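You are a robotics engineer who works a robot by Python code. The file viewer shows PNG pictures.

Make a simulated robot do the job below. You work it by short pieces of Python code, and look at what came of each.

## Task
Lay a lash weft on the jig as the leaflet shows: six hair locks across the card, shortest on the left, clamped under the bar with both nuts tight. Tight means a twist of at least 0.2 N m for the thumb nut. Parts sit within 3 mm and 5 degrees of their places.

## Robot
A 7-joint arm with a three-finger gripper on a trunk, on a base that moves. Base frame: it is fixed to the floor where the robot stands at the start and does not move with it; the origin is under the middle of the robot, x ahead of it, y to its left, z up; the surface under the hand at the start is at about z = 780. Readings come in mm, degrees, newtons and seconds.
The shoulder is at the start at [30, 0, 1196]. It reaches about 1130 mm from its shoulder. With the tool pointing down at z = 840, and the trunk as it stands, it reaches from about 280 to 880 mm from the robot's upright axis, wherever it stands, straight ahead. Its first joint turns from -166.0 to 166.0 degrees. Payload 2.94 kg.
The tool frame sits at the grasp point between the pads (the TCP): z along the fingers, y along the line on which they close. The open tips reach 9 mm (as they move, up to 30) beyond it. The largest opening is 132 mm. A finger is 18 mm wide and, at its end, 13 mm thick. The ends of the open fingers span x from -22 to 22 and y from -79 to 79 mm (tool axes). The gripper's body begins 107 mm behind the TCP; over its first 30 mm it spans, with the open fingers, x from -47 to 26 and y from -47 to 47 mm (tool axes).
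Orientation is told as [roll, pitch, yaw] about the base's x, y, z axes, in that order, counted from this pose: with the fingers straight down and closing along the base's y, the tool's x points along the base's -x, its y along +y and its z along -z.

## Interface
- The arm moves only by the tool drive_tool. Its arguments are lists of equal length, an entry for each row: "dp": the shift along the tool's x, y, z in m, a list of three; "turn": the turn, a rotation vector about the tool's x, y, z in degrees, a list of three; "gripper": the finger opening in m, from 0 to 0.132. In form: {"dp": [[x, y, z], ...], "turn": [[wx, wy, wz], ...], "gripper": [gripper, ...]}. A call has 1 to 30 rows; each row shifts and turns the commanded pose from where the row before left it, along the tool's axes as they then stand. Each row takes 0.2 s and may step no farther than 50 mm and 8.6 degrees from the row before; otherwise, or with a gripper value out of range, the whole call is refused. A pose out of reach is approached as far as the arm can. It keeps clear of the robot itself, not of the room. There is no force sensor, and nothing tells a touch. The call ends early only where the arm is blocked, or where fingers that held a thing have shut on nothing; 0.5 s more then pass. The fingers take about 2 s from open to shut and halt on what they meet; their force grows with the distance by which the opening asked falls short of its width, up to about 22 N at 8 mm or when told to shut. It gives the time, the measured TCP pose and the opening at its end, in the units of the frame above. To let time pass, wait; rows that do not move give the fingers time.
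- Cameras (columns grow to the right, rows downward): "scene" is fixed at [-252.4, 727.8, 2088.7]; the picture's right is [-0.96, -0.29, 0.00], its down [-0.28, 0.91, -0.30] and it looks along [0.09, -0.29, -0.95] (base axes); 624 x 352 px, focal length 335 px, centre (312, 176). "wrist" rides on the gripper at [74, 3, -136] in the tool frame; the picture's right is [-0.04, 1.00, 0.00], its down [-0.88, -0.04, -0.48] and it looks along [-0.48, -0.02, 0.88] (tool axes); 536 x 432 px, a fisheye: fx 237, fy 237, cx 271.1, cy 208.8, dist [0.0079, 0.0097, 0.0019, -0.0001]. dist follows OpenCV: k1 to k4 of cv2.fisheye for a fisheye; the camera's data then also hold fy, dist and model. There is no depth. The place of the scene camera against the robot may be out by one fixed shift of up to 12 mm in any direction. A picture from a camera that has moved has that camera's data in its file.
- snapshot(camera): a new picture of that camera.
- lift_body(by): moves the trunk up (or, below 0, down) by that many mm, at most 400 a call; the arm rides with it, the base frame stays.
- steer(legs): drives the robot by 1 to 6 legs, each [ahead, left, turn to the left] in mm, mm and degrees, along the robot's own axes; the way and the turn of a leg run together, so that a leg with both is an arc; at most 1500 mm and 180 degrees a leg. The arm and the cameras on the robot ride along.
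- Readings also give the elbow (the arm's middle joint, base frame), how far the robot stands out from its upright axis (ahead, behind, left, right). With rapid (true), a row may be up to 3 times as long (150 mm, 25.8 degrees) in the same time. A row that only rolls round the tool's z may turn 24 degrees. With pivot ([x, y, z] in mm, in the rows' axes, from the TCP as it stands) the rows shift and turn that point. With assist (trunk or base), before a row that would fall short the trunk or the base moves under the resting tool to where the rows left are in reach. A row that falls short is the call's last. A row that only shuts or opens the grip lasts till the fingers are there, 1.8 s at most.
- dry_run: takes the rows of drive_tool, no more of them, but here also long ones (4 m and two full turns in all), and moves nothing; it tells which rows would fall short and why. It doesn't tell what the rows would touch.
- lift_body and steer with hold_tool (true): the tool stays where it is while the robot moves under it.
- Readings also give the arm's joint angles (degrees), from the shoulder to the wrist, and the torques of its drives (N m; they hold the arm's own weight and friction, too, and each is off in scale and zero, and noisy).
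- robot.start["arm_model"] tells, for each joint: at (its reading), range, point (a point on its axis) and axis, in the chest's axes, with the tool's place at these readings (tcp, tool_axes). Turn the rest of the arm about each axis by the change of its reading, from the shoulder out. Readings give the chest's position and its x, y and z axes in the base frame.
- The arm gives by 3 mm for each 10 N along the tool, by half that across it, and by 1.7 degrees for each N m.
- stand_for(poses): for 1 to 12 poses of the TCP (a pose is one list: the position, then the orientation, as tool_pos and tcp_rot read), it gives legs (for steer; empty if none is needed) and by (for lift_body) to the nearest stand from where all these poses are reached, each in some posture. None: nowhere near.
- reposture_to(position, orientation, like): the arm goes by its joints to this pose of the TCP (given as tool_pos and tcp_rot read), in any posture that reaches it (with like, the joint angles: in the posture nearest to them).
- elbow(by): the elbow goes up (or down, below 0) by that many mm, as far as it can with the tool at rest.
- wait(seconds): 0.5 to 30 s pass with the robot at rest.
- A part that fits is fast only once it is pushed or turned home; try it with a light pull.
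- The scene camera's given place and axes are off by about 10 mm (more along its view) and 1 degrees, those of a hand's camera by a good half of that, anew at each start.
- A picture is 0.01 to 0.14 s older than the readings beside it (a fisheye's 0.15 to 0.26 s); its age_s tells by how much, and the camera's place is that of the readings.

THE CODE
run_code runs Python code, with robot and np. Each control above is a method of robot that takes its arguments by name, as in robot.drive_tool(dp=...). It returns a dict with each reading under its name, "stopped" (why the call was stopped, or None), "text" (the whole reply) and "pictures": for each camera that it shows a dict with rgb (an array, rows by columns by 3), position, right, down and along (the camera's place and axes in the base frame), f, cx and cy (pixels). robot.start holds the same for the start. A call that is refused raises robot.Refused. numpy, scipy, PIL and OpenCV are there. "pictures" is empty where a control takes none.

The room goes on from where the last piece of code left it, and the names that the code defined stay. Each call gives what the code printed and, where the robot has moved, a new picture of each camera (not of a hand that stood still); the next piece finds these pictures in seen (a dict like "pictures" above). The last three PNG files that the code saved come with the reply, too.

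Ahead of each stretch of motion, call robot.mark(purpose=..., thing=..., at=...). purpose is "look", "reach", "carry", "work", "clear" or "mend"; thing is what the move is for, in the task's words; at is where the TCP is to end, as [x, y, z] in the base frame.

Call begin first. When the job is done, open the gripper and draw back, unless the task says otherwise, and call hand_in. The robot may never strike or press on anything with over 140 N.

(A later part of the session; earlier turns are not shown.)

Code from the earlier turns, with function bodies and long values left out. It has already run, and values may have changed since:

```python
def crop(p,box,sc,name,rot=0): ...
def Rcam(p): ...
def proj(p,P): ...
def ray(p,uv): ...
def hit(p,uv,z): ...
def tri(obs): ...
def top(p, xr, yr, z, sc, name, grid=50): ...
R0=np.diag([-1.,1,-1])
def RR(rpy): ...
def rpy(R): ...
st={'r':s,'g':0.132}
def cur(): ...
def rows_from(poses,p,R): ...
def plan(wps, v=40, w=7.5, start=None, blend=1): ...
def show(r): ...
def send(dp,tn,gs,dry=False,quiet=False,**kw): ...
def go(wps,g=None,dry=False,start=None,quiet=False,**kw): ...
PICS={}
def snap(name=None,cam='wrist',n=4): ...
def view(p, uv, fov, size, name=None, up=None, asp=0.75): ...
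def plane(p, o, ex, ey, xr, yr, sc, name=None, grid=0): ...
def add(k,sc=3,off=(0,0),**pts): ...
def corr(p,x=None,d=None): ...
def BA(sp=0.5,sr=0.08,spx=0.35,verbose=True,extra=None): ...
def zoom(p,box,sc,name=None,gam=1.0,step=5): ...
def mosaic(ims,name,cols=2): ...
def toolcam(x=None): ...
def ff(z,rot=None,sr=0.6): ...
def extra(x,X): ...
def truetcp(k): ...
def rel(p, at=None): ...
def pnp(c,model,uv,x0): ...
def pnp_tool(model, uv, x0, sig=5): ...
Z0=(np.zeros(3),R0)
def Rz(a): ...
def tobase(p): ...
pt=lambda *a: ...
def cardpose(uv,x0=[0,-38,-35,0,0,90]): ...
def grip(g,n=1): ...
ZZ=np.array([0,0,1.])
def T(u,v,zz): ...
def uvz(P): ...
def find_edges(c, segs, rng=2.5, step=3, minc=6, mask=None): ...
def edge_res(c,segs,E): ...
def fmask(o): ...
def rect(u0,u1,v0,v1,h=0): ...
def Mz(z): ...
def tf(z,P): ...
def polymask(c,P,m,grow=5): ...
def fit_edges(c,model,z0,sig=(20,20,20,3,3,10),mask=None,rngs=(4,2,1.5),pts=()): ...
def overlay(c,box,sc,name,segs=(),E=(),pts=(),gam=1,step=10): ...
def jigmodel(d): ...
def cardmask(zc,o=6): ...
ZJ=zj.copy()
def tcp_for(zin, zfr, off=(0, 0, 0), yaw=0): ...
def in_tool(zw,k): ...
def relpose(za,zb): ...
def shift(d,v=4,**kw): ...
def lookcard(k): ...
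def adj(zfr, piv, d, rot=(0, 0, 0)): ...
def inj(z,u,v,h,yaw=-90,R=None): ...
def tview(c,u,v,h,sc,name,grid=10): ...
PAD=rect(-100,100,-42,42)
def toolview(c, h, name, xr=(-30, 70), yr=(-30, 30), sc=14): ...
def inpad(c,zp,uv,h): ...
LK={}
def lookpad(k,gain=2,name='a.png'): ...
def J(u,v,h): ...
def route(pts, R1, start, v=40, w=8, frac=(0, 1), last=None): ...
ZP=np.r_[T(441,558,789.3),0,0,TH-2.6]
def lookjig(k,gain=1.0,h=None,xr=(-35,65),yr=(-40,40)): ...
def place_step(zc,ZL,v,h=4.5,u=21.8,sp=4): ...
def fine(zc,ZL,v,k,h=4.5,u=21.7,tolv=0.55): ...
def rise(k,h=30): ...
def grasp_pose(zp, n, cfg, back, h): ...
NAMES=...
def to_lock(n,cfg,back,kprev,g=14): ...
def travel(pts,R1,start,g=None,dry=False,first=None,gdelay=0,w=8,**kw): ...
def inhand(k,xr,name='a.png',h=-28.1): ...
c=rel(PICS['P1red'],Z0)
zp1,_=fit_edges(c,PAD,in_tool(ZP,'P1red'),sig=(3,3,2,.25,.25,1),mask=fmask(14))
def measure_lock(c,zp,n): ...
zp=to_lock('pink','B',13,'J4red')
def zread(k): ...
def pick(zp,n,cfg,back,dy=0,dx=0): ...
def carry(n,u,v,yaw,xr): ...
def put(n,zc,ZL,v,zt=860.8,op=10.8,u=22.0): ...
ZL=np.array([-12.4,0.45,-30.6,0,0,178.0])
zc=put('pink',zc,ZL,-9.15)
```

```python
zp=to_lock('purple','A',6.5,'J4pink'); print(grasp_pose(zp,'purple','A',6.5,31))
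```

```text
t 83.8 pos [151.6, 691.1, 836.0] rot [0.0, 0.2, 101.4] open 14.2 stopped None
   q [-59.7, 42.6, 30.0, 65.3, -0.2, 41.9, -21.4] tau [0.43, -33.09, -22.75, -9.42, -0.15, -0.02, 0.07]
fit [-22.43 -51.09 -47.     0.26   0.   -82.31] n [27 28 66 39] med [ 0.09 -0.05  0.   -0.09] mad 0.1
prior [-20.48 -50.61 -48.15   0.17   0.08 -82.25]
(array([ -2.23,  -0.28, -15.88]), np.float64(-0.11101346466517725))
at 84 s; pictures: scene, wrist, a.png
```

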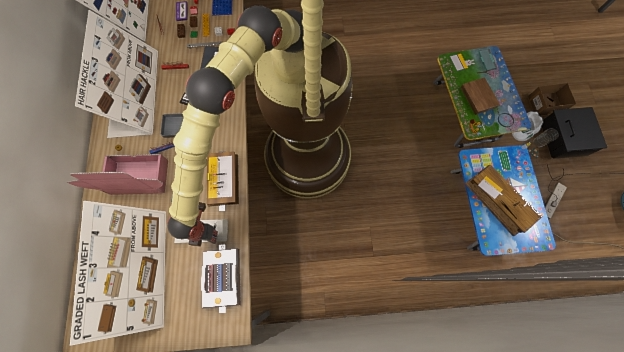

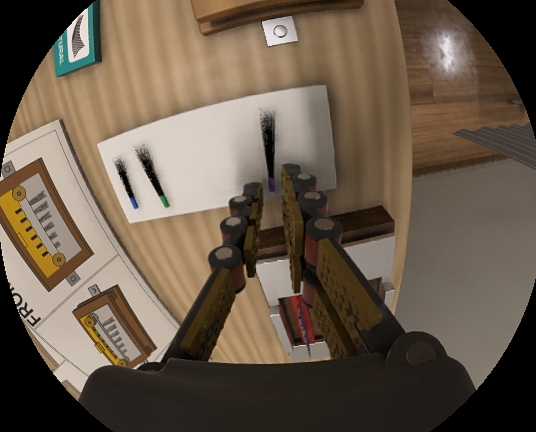

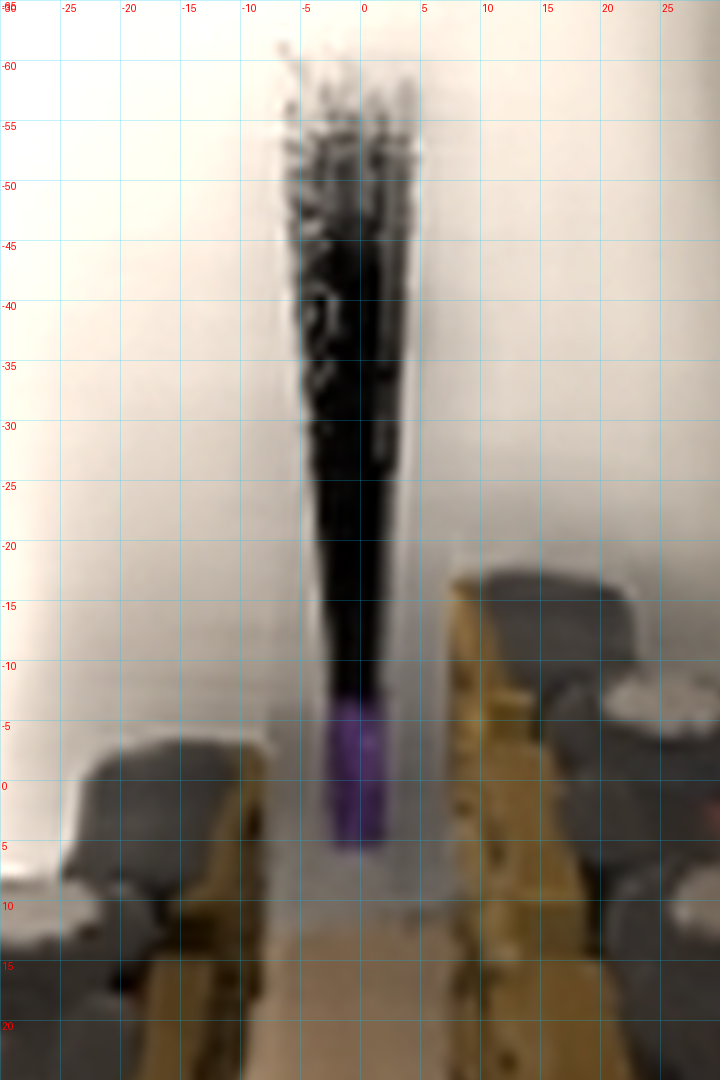

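```python
if pick(zp,'purple','A',6.5,dy=0,dx=0.8): zc=carry('purple',15.7,-45,19.6,(-15,65))
```

```text
step [ -1.43  -0.28 -15.88] -0.11101346466517725 by readings -16.702004858854252
t 85.4 pos [151.1, 690.3, 819.5] rot [0.0, 0.3, 101.4] open 5.8 stopped None
   q [-59.6, 44.0, 30.2, 64.6, -0.1, 41.0, -21.5] tau [0.13, -33.07, -22.83, -9.29, -0.25, 0.02, 0.13]
fit [-21.04 -50.55 -30.63   0.36  -0.1  -82.33] n [28 28 66 40] med [ 0.01 -0.    0.   -0.09] mad 0.09
prior [-19.88 -49.82 -30.4    0.35   0.08 -82.29]
TCP over pad 30.538692907347624 819.134235205049
t 89.1 pos [238.1, 424.3, 867.5] rot [0.2, -0.2, 19.4] open 5.8 stopped None
   q [-42.9, 12.4, 44.2, 100.3, 0.2, 22.6, 43.4] tau [-0.23, -20.7, -18.39, -6.06, -0.29, -0.04, 0.14]
fit [-15.69  45.92 -42.55  -0.27   0.07   2.09] n [56 22 25 29] med [-0.    0.03 -0.01  0.  ] mad 0.1
prior [-18.51  46.23 -43.25  -0.18   0.17   2.17] TCP in card [ 13.95 -46.66  42.35]
at 89 s; pictures: scene, wrist, b.png, a.png
```

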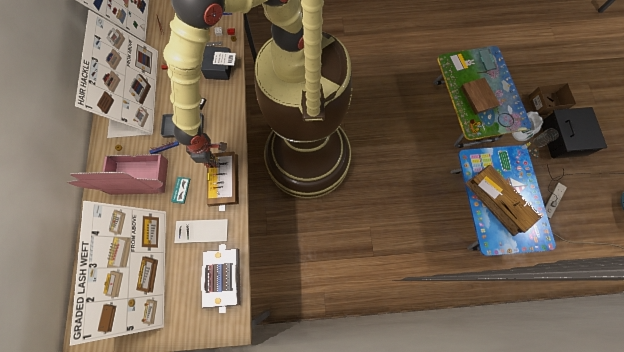

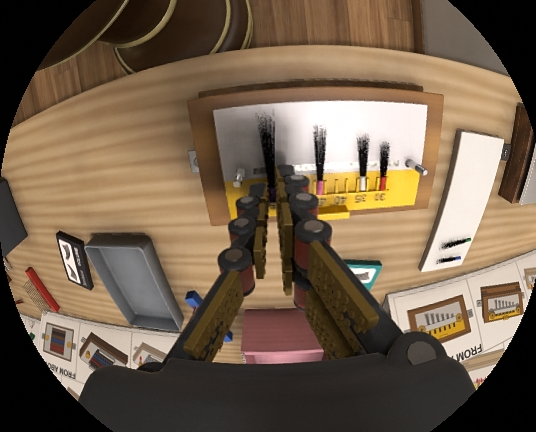

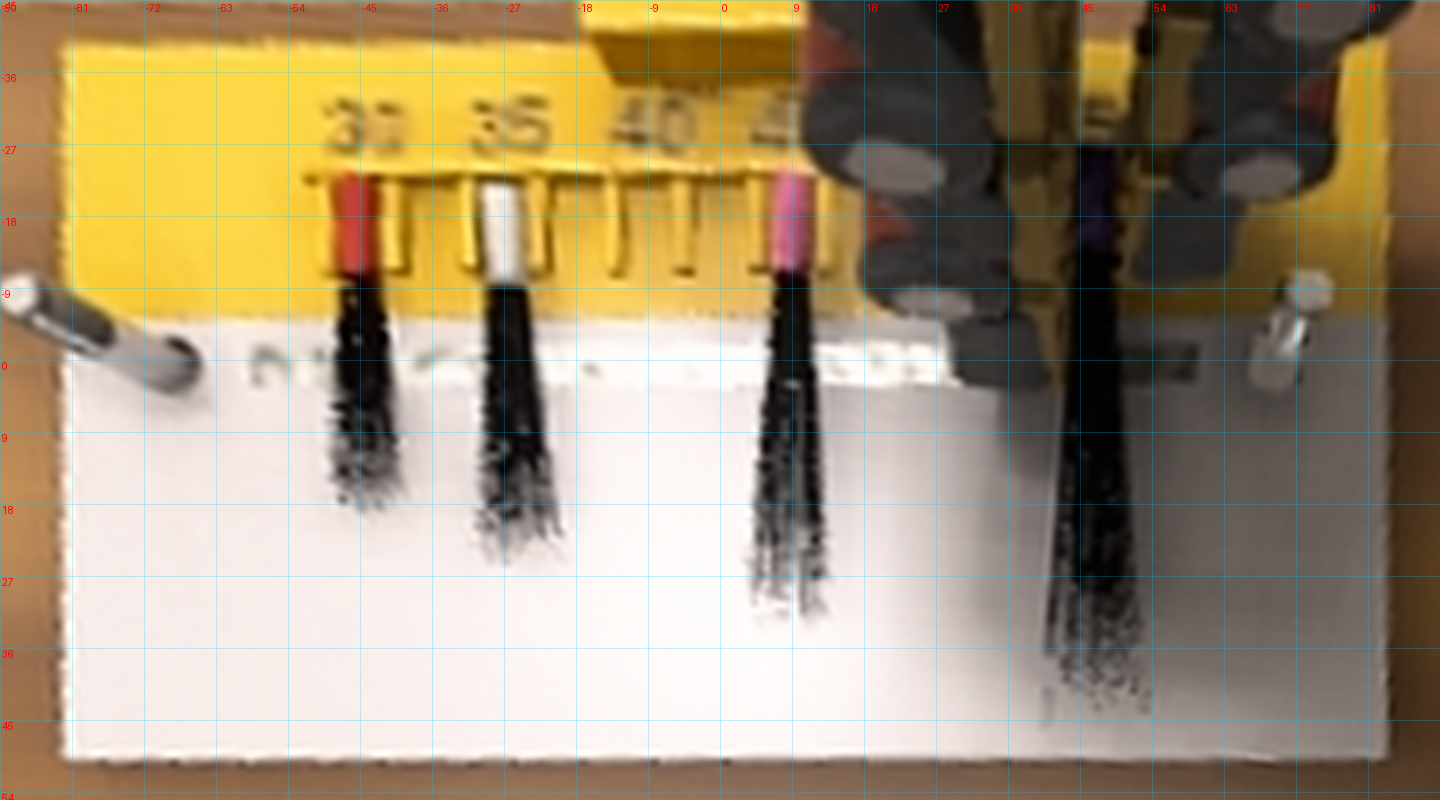

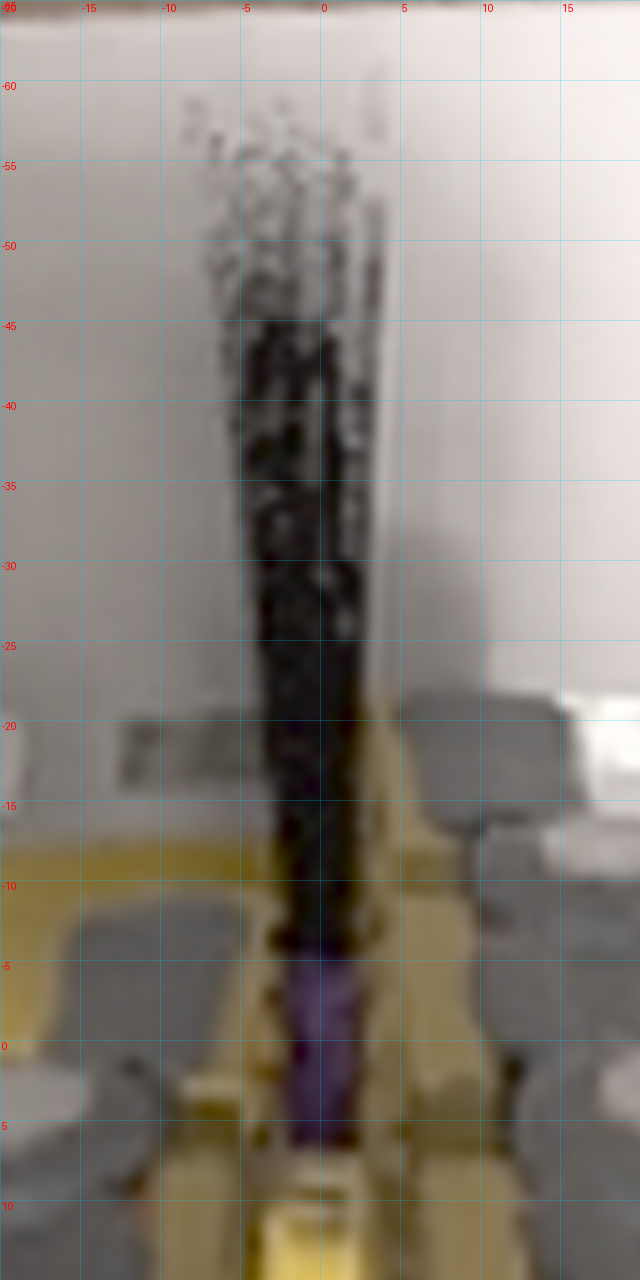

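```python
ZL=np.array([5.9,0.25,-30.5,0,0,2.0])
zc=put('purple',zc,ZL,-45,zt=860.6)
```

```text
step [ 2.04  1.52 -7.32]
t 90.1 pos [238.5, 426.9, 860.0] rot [0.2, -0.2, 19.4] open 5.8 stopped None
   q [-43.0, 13.5, 44.5, 99.4, 0.2, 22.1, 43.4] tau [0.28, -21.15, -18.5, -6.03, -0.22, -0.03, 0.18]
fit [-18.32  44.13 -35.37  -0.12   0.29   2.12] n [56 22 28 30] med [ 0.    0.04 -0.    0.  ] mad 0.1
prior [-19.04  44.11 -34.58  -0.12   0.15   2.2 ] TCP in card [ 16.5  -44.85  35.36]
lock in card [ 22.56 -44.75   4.89   0.12  -0.29  -0.12] 859.8391751647582
t 92.2 pos [240.0, 426.4, 899.4] rot [0.2, -0.2, 19.4] open 10.7 stopped None
   q [-42.9, 9.5, 42.3, 101.5, 0.2, 26.2, 43.4] tau [-0.22, -19.98, -18.51, -6.76, -0.31, -0.02, 0.16]
fit [-18.51  44.46 -73.69  -0.32   0.14   2.08] n [55 28 25 30] med [ 0.   0.1 -0.  -0. ] mad 0.1
prior [-19.86  44.28 -74.7   -0.07   0.1    2.15] TCP in card [ 16.71 -45.52  73.48]
at 92 s; pictures: scene, wrist, b.png, a.png
```

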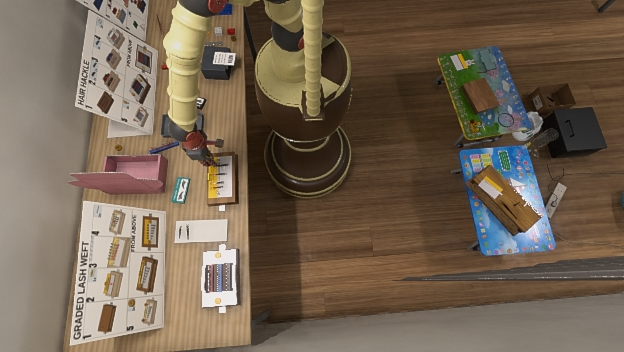

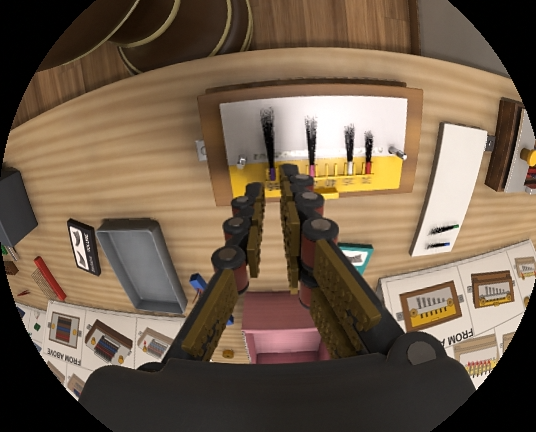

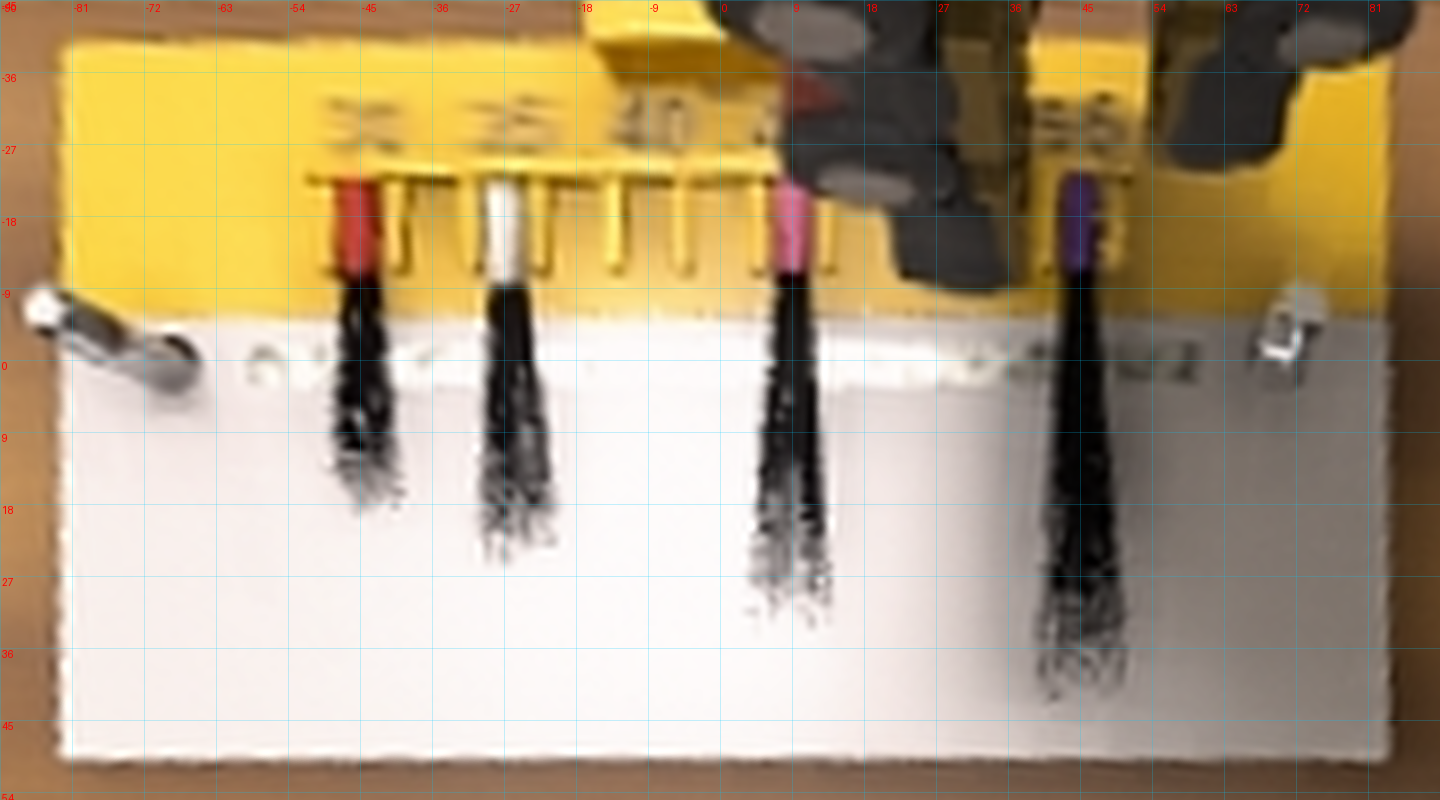

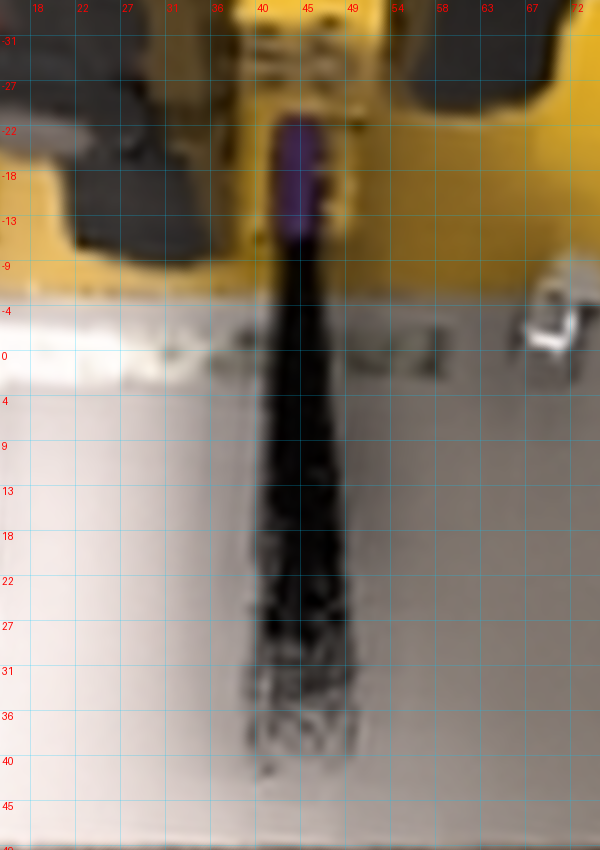

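```python
zp=to_lock('green','A',12,'J4purple'); print(grasp_pose(zp,'green','A',12,31))
```

```text
t 96.7 pos [242.9, 714.7, 839.4] rot [0.1, -0.3, 114.0] open 13.9 stopped None
   q [-52.8, 48.7, 26.0, 57.9, 0.4, 46.8, -41.3] tau [0.33, -34.71, -23.58, -9.7, -0.18, 0.02, 0.08]
fit [-17.94  48.31 -49.62   0.02  -0.72 -95.11] n [27 27 66 36] med [ 0.09 -0.08  0.1  -0.14] mad 0.1
prior [-16.49  47.66 -50.26  -0.31   0.04 -94.89]
(array([ -3.5 ,  -1.18, -18.  ]), np.float64(-0.3111187982383399))
at 97 s; pictures: scene, wrist, a.png
```

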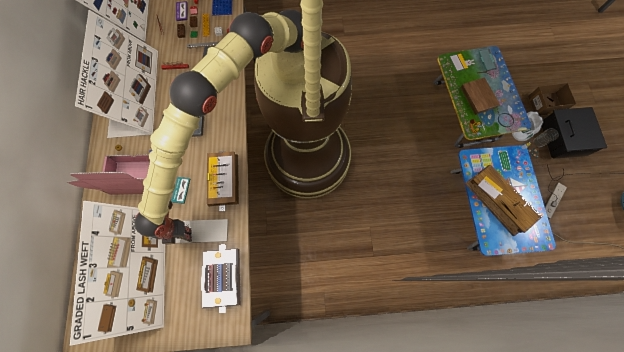

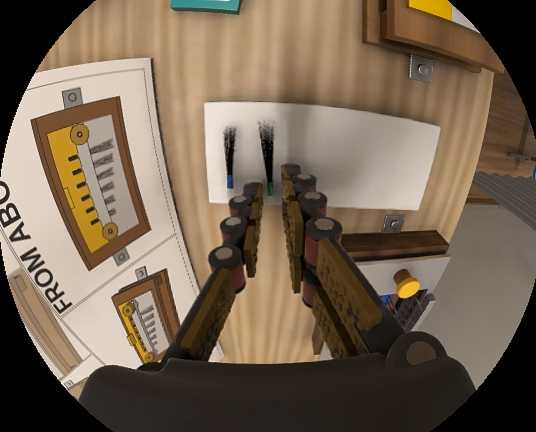

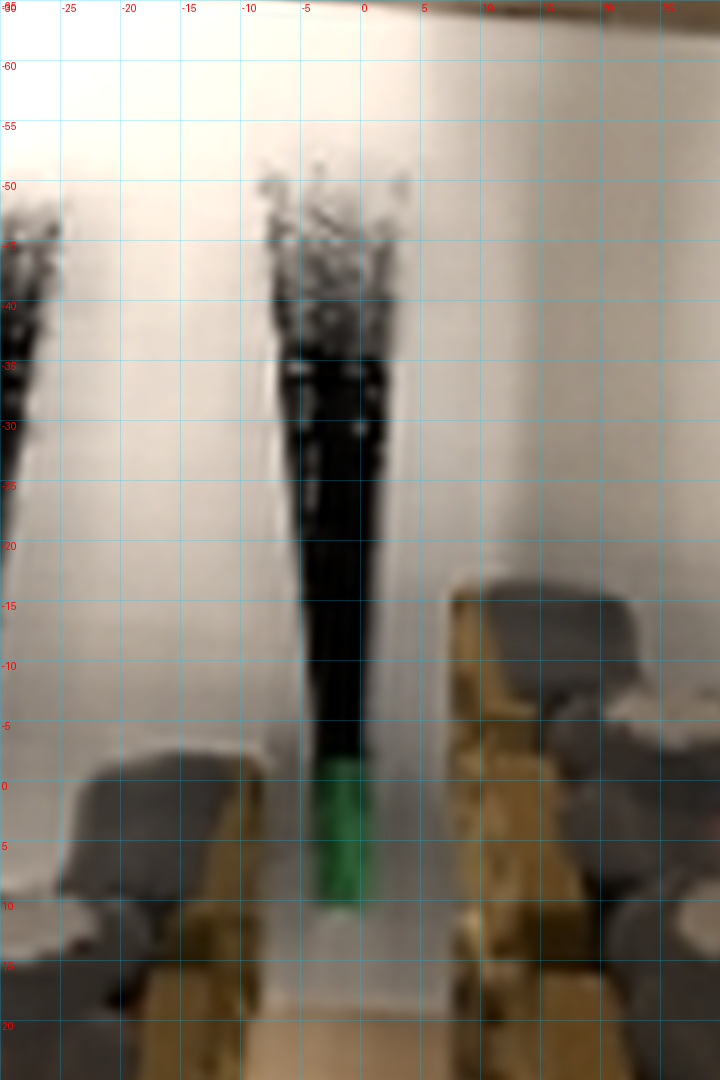

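```python
if pick(zp,'green','A',12,dy=-0.3,dx=1.0): zc=carry('green',10.8,-26.5,19.6,(-20,60))
```

```text
step [ -2.5   -1.48 -18.  ] -0.3111187982383399 by readings -19.600718948890403
t 98.7 pos [245.0, 713.0, 821.6] rot [0.2, -0.2, 113.5] open 6.9 stopped None
   q [-52.7, 50.3, 26.2, 57.2, 0.4, 45.9, -41.0] tau [0.25, -34.71, -23.72, -9.88, -0.22, 0.08, 0.12]
fit [-14.98  48.54 -32.02   0.18  -0.71 -94.61] n [28 28 66 34] med [ 0.1  -0.08  0.01 -0.1 ] mad 0.18
prior [-13.29  48.67 -32.1   -0.13  -0.2  -94.45]
TCP over pad 31.375526108177194 821.0893891683869
t 102.6 pos [227.6, 441.6, 868.5] rot [0.2, 0.0, 19.8] open 6.9 stopped None
   q [-44.9, 13.5, 43.8, 98.7, 0.4, 23.6, 45.0] tau [-0.13, -20.78, -18.9, -6.6, -0.22, -0.06, 0.15]
fit [-12.24  27.09 -42.65  -0.32   0.14   1.88] n [55 22 30 29] med [-0.    0.05 -0.    0.01] mad 0.1
prior [-12.65  28.   -42.92  -0.09   0.03   1.97] TCP in card [ 11.24 -27.71  42.53]
at 103 s; pictures: scene, wrist, b.png, a.png
```

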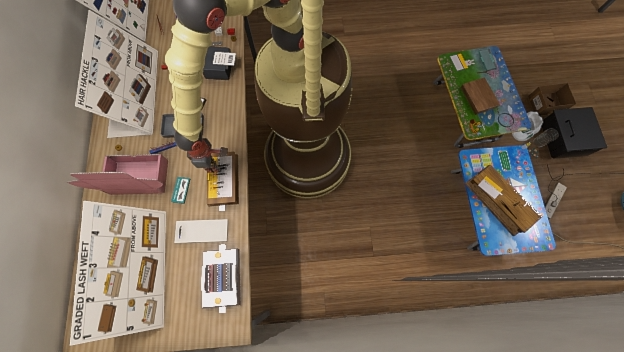

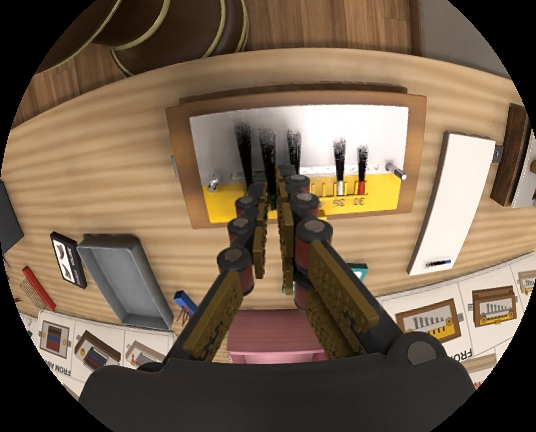

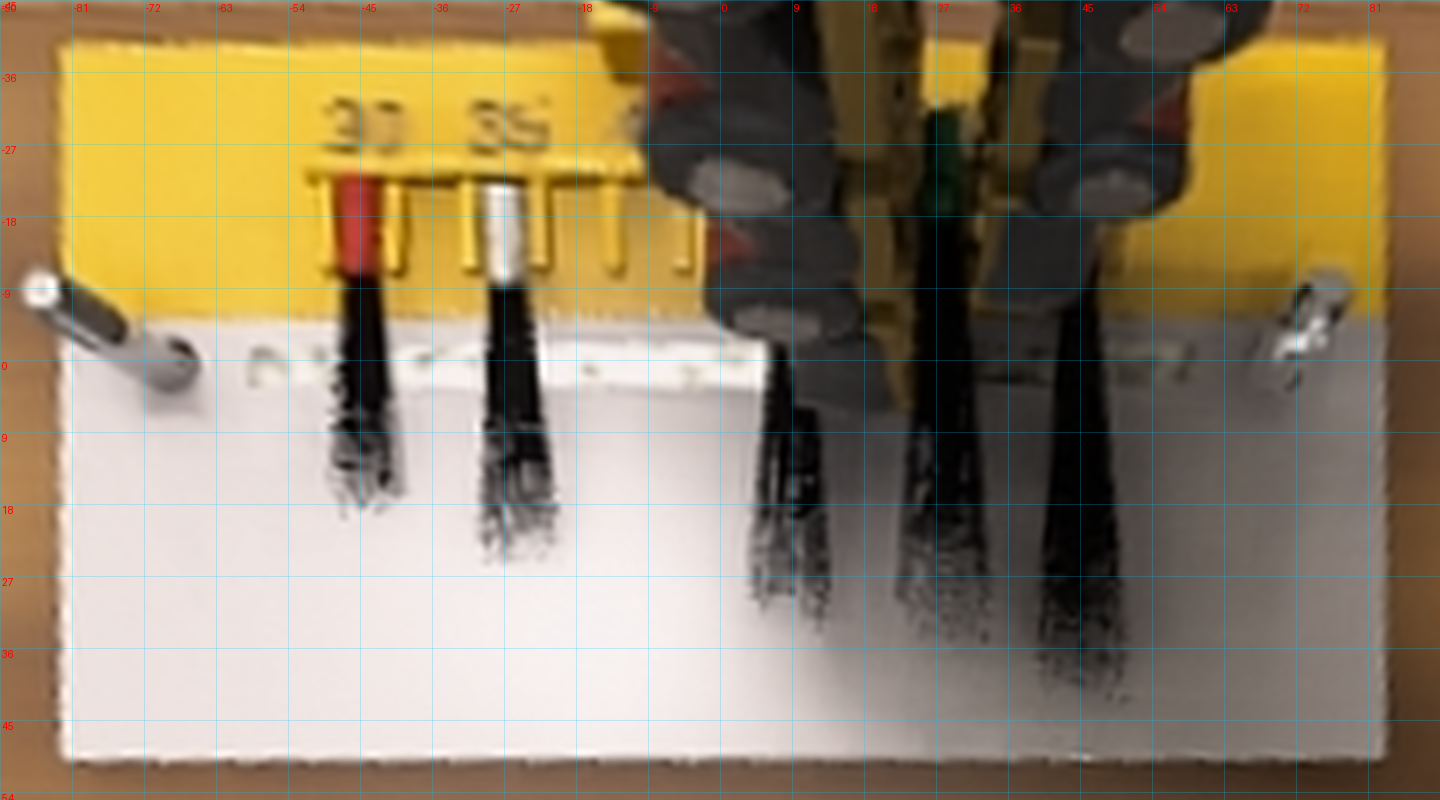

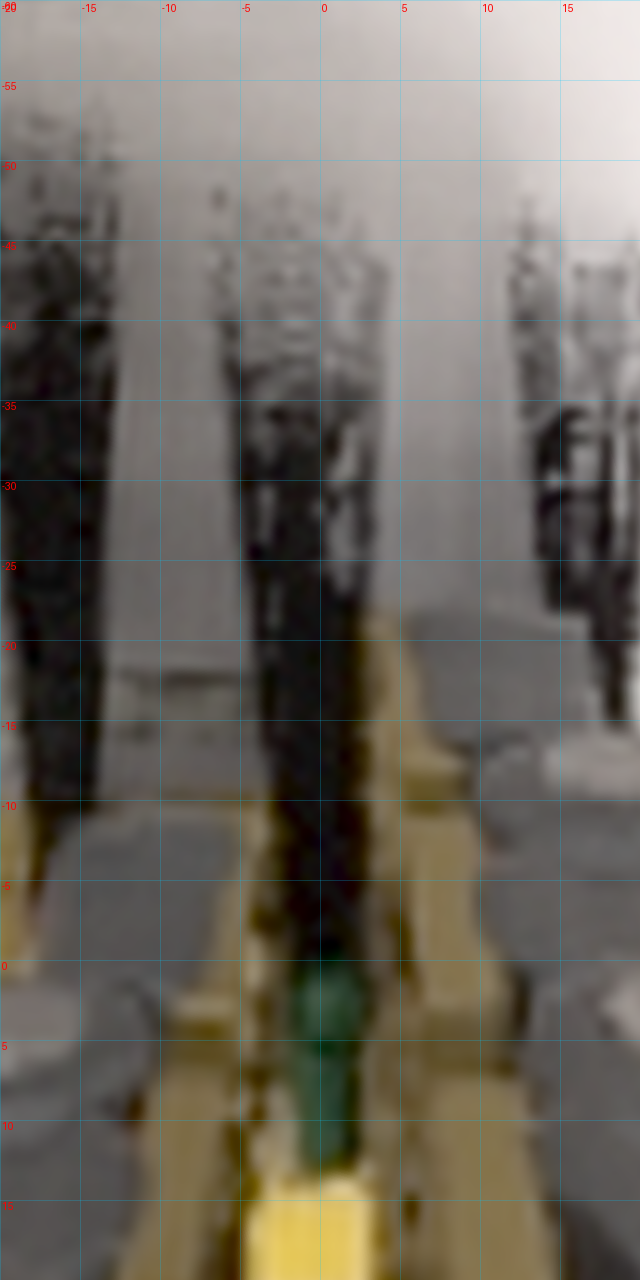

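```python
ZL=np.array([12.5,0.5,-31.3,0,0,2.0])
zc=put('green',zc,ZL,-27,zt=861.8,op=10.3)
```

```text
step [-1.86  0.37 -6.39]
t 103.4 pos [225.5, 440.4, 861.7] rot [0.2, 0.0, 19.8] open 6.9 stopped None
   q [-45.1, 14.0, 44.2, 98.5, 0.3, 22.9, 45.2] tau [0.63, -21.5, -18.63, -6.22, -0.14, -0.02, 0.07]
fit [ -9.81  27.43 -37.25  -0.55   0.1    1.79] n [56 21 30 30] med [-0.08  0.11 -0.    0.04] mad 0.1
prior [-10.64  26.98 -36.88  -0.07  -0.     1.89] TCP in card [  8.88 -28.08  36.99]
lock in card [ 21.45 -27.67   5.72   0.55  -0.1    0.21] 861.8439479083611
t 105.3 pos [225.6, 441.6, 902.2] rot [0.1, 0.0, 19.8] open 10.0 stopped None
   q [-45.2, 10.0, 42.0, 100.5, 0.3, 27.1, 45.3] tau [-0.08, -19.95, -18.94, -6.7, -0.26, 0.1, 0.16]
fit [-10.02  26.46 -75.82  -0.24   0.03   1.81] n [56 22 30 29] med [ 0.01  0.   -0.   -0.01] mad 0.1
prior [-10.76  26.33 -76.76  -0.04  -0.01   1.87] TCP in card [  9.13 -27.08  75.72]
at 105 s; pictures: scene, wrist, b.png, a.png
```

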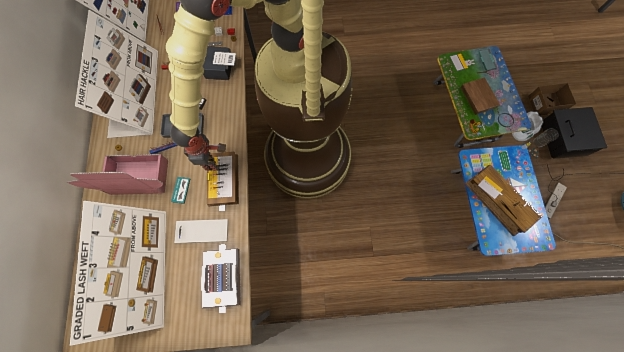

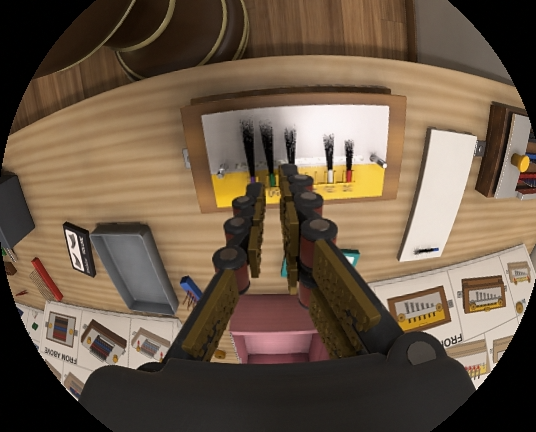

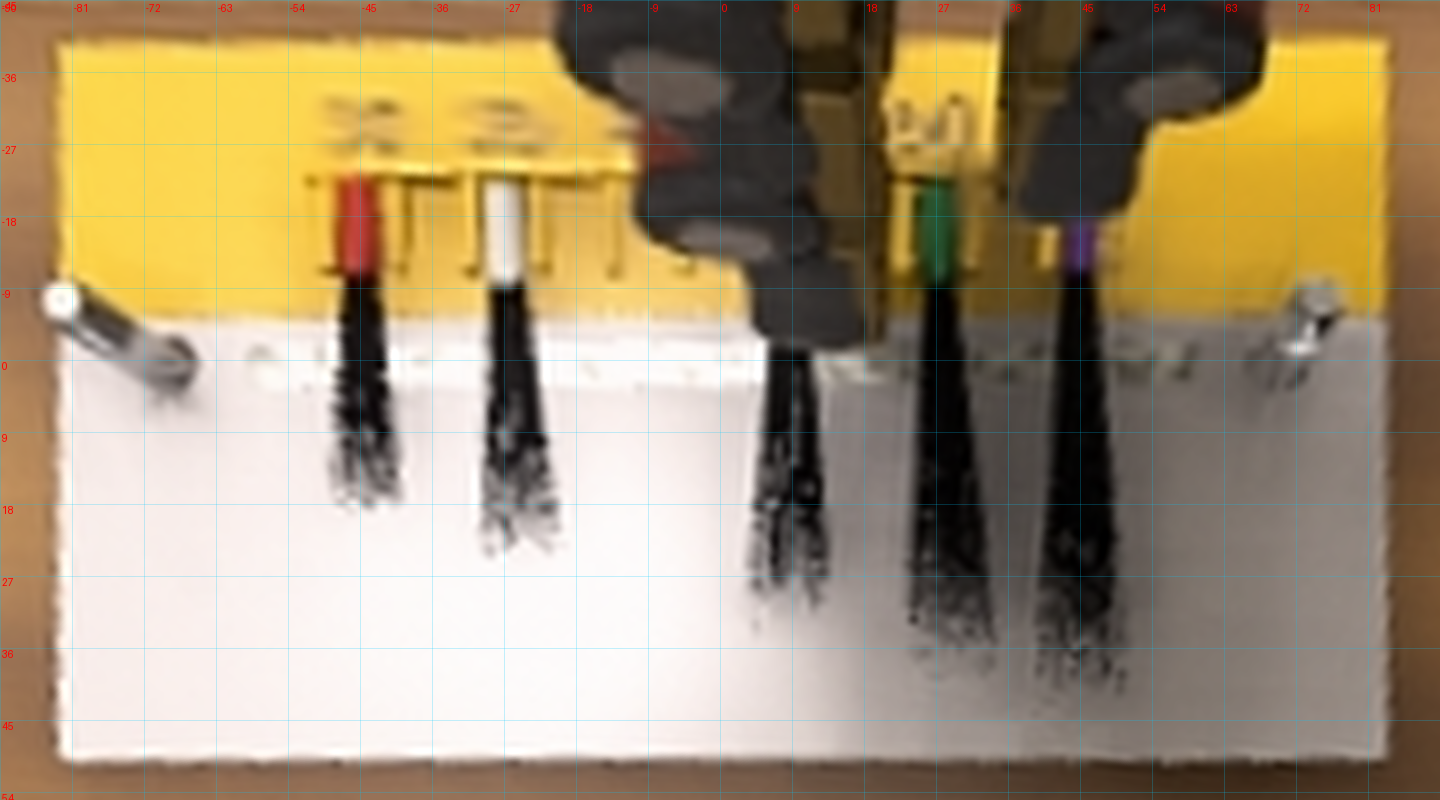

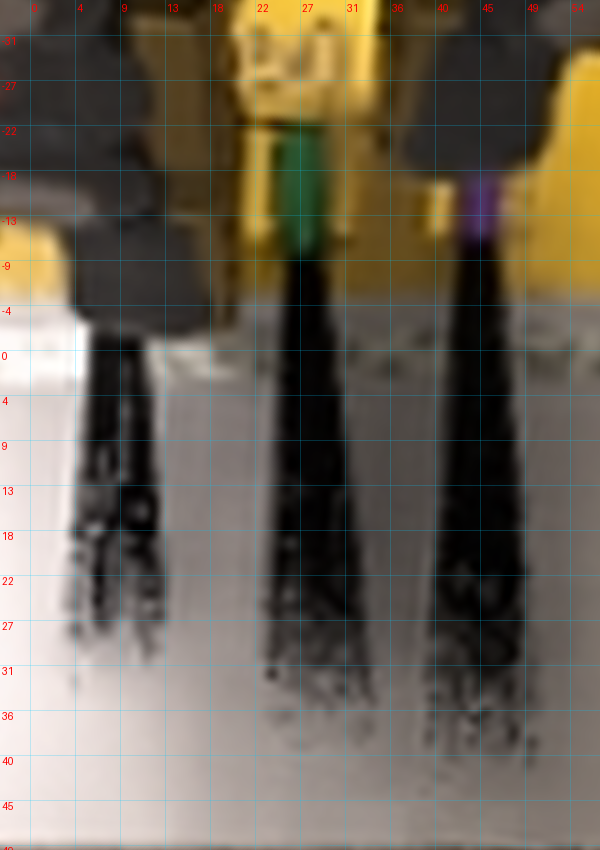

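```python
zp=to_lock('blue','A',13.5,'J4green'); print(grasp_pose(zp,'blue','A',13.5,31))
```

```text
t 108.9 pos [276.3, 719.4, 837.5] rot [0.1, -0.1, 107.4] open 14.1 stopped None
   q [-50.4, 51.7, 24.2, 54.7, 0.2, 48.9, -37.0] tau [-0.15, -36.08, -24.02, -10.37, -0.3, -0.01, 0.15]
fit [-15.87  80.24 -48.5    0.01  -0.89 -88.61] n [28 16 66 44] med [-0. -0. -0. -0.] mad 0.09
prior [-15.51  80.42 -47.97   0.01  -0.06 -88.22]
(array([ -1.83,   0.26, -16.25]), np.float64(-0.20607004578045007))
at 109 s; pictures: scene, wrist, a.png
```

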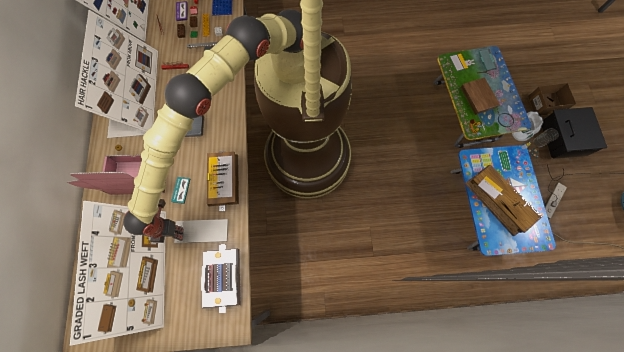

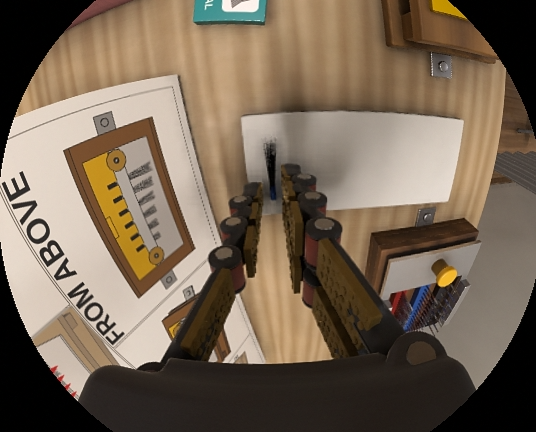

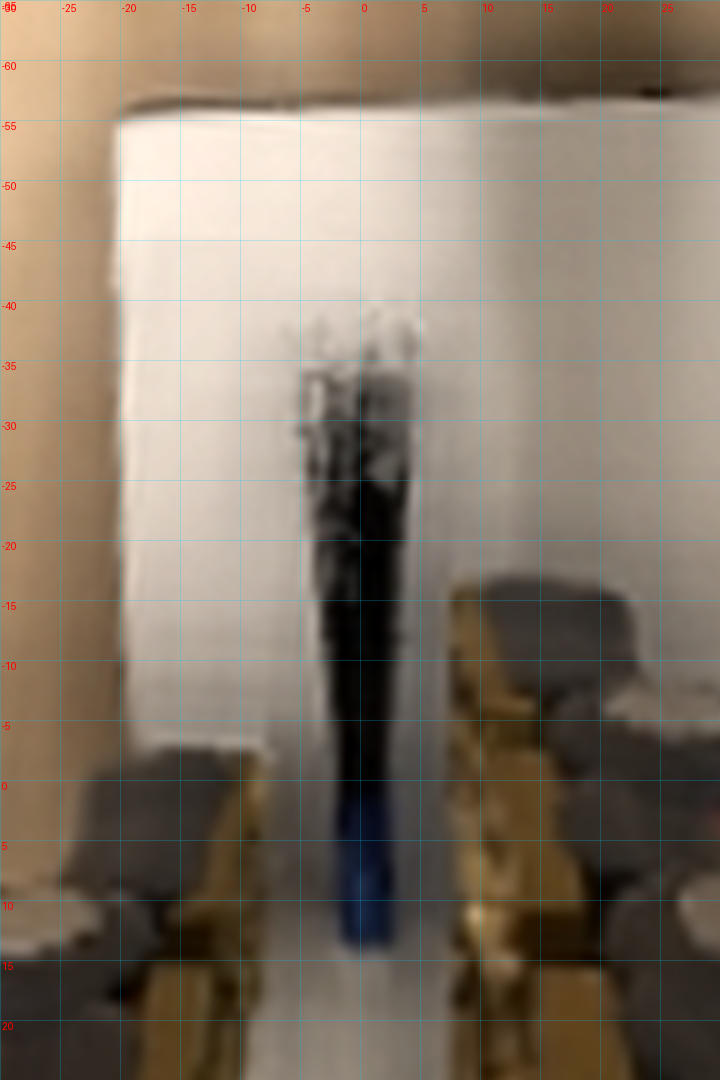

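```python
if pick(zp,'blue','A',13.5,dy=0,dx=1.4): zc=carry('blue',8.0,9.8,19.6,(-20,55))
```

```text
step [ -0.43   0.26 -16.25] -0.20607004578045007 by readings -17.391481427307895
t 110.8 pos [276.5, 717.8, 819.8] rot [-0.2, 0.0, 107.4] open 6.6 stopped None
   q [-50.6, 53.0, 24.6, 54.2, -0.3, 47.7, -36.5] tau [0.07, -36.07, -24.05, -10.24, -0.23, 0.05, 0.15]
fit [-16.37  80.27 -30.49   0.02  -0.31 -88.62] n [28 14 66 42] med [ 0.   -0.07  0.   -0.05] mad 0.09
prior [-15.57  79.48 -31.25  -0.03   0.37 -88.38]
TCP over pad 30.04491808643223 820.087331722512
t 114.7 pos [211.1, 472.1, 868.6] rot [0.2, 0.2, 19.6] open 6.6 stopped None
   q [-48.0, 15.7, 42.6, 95.7, 0.8, 25.6, 47.9] tau [0.0, -21.64, -19.63, -7.13, -0.31, 0.08, 0.16]
fit [ -7.02  -7.17 -42.03  -0.48  -0.16   1.97] n [55 21 30 30] med [-0.    0.1   0.01  0.04] mad 0.11
prior [ -7.9   -8.11 -42.64  -0.16  -0.25   2.02] TCP in card [ 7.39  6.57 42.06]
at 115 s; pictures: scene, wrist, b.png, a.png
```

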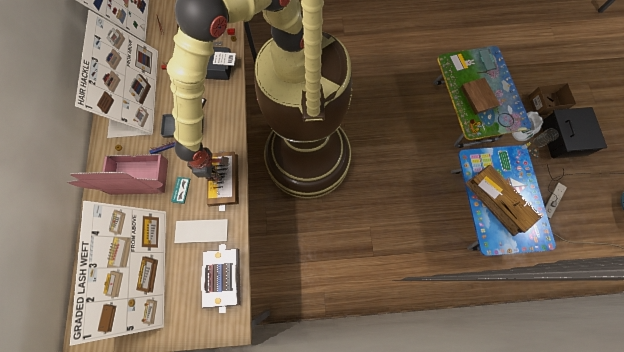

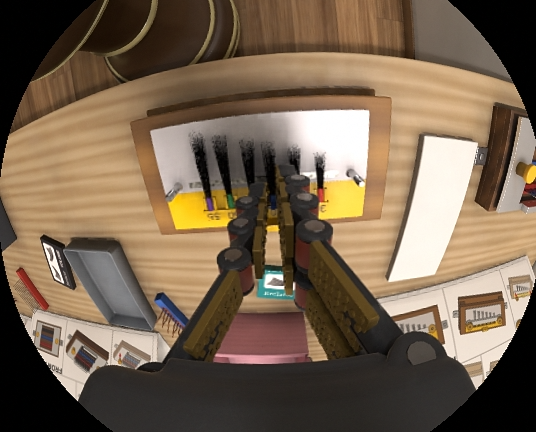

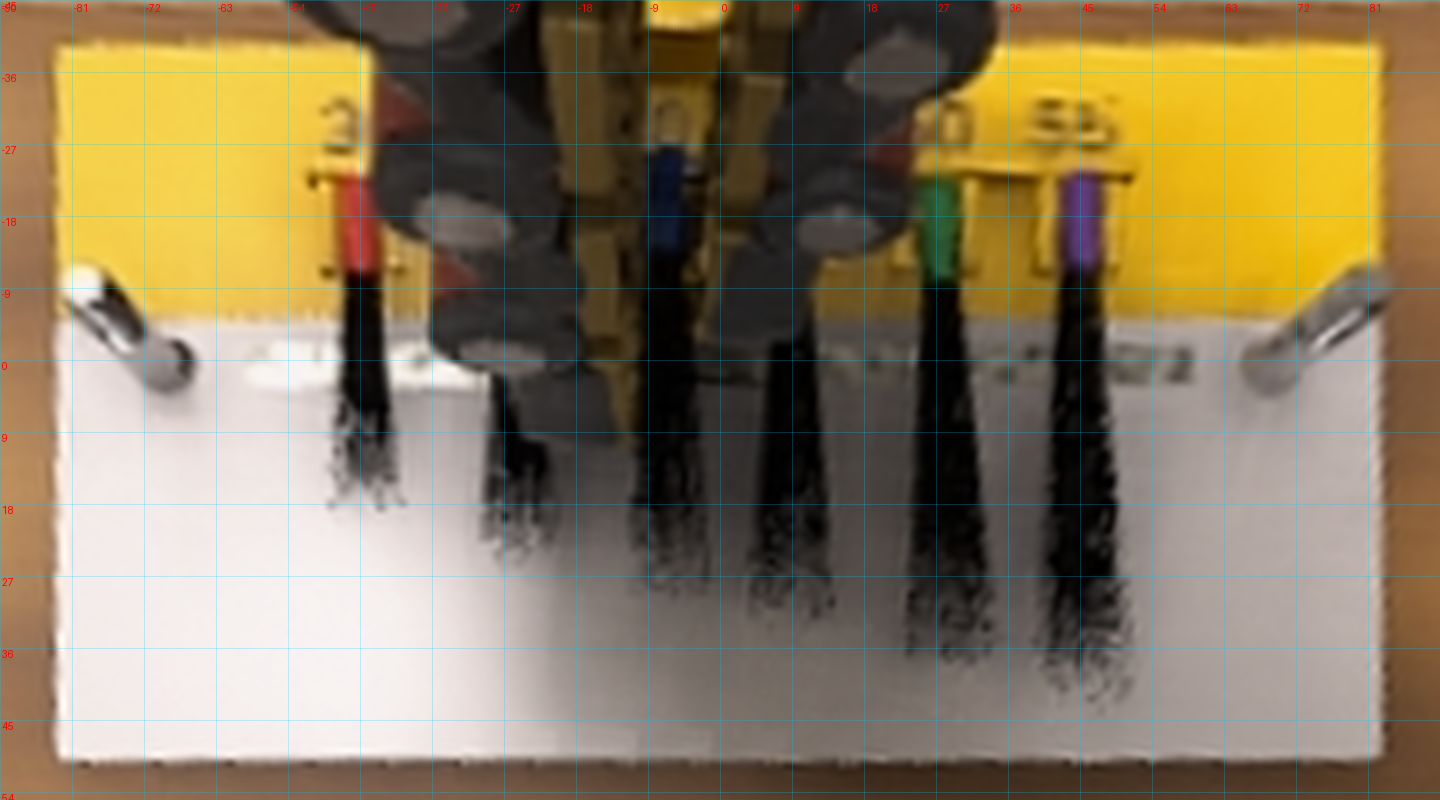

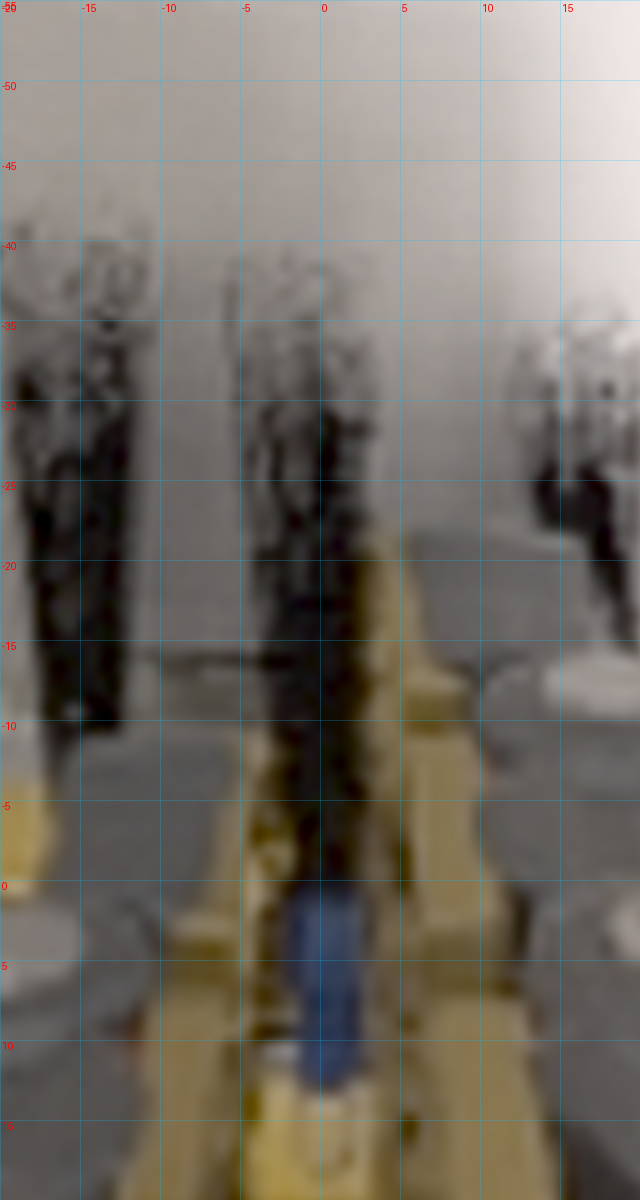

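```python
ZL=np.array([12.4,0.55,-30.6,0,0,2.1])
zc=put('blue',zc,ZL,9,zt=861.6,op=10.2)
```

```text
step [ 2.24  2.1  -6.32]
t 115.5 pos [213.5, 476.5, 863.4] rot [0.2, 0.2, 19.6] open 6.6 stopped None
   q [-48.0, 16.7, 42.6, 94.9, 0.8, 25.4, 47.8] tau [0.02, -21.67, -19.12, -6.96, -0.23, -0.04, 0.14]
fit [ -9.58 -10.02 -37.43  -0.52  -0.18   1.94] n [56 22 29 30] med [-0.    0.09 -0.    0.01] mad 0.1
prior [-10.79 -10.74 -37.45  -0.2   -0.32   1.93] TCP in card [10.03  9.35 37.49]
lock in card [22.34  9.76  6.85  0.52  0.18  0.16] 862.9836361870861
t 116.0 pos [212.6, 475.5, 861.0] rot [0.3, 0.2, 19.6] open 6.6 stopped None
   q [-48.0, 16.7, 42.7, 95.0, 0.8, 25.2, 47.7] tau [0.75, -22.81, -19.14, -6.49, -0.18, -0.02, 0.08]
fit [ -9.37  -9.95 -36.17  -0.61  -0.15   1.92] n [55 21 28 30] med [-0.    0.07 -0.01  0.01] mad 0.11
prior [-10.26  -9.64 -37.11  -0.2   -0.27   1.98] TCP in card [ 9.79  9.24 36.25]
lock in card [22.12  9.7   5.62  0.61  0.14  0.18] 861.6187314936299
t 116.3 pos [212.5, 475.3, 861.1] rot [0.2, 0.2, 19.6] open 6.6 stopped None
   q [-48.0, 16.7, 42.7, 95.0, 0.8, 25.2, 47.8] tau [-0.07, -21.94, -19.7, -6.81, -0.28, 0.13, 0.16]
fit [ -9.19  -8.9  -35.66  -0.63  -0.18   1.93] n [56 22 28 30] med [-0.01  0.1  -0.01  0.01] mad 0.1
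prior [-10.22  -9.48 -37.21  -0.18  -0.27   1.99] TCP in card [ 9.6   8.19 35.73]
lock in card [21.91  8.66  5.09  0.64  0.18  0.17] 861.71795525654
t 118.5 pos [213.0, 472.5, 902.1] rot [0.2, 0.3, 19.2] open 10.4 stopped None
   q [-48.0, 12.9, 40.8, 96.9, 0.7, 29.2, 48.2] tau [0.29, -20.86, -19.89, -7.55, -0.23, 0.08, 0.13]
fit [ -8.34  -9.1  -73.25  -0.64  -0.27   2.22] n [55 22 30 30] med [-0.    0.07 -0.09  0.09] mad 0.1
prior [ -9.08  -8.81 -76.34  -0.01  -0.28   2.32] TCP in card [ 9.02  7.95 73.31]
at 119 s; pictures: scene, wrist, b.png, a.png
```

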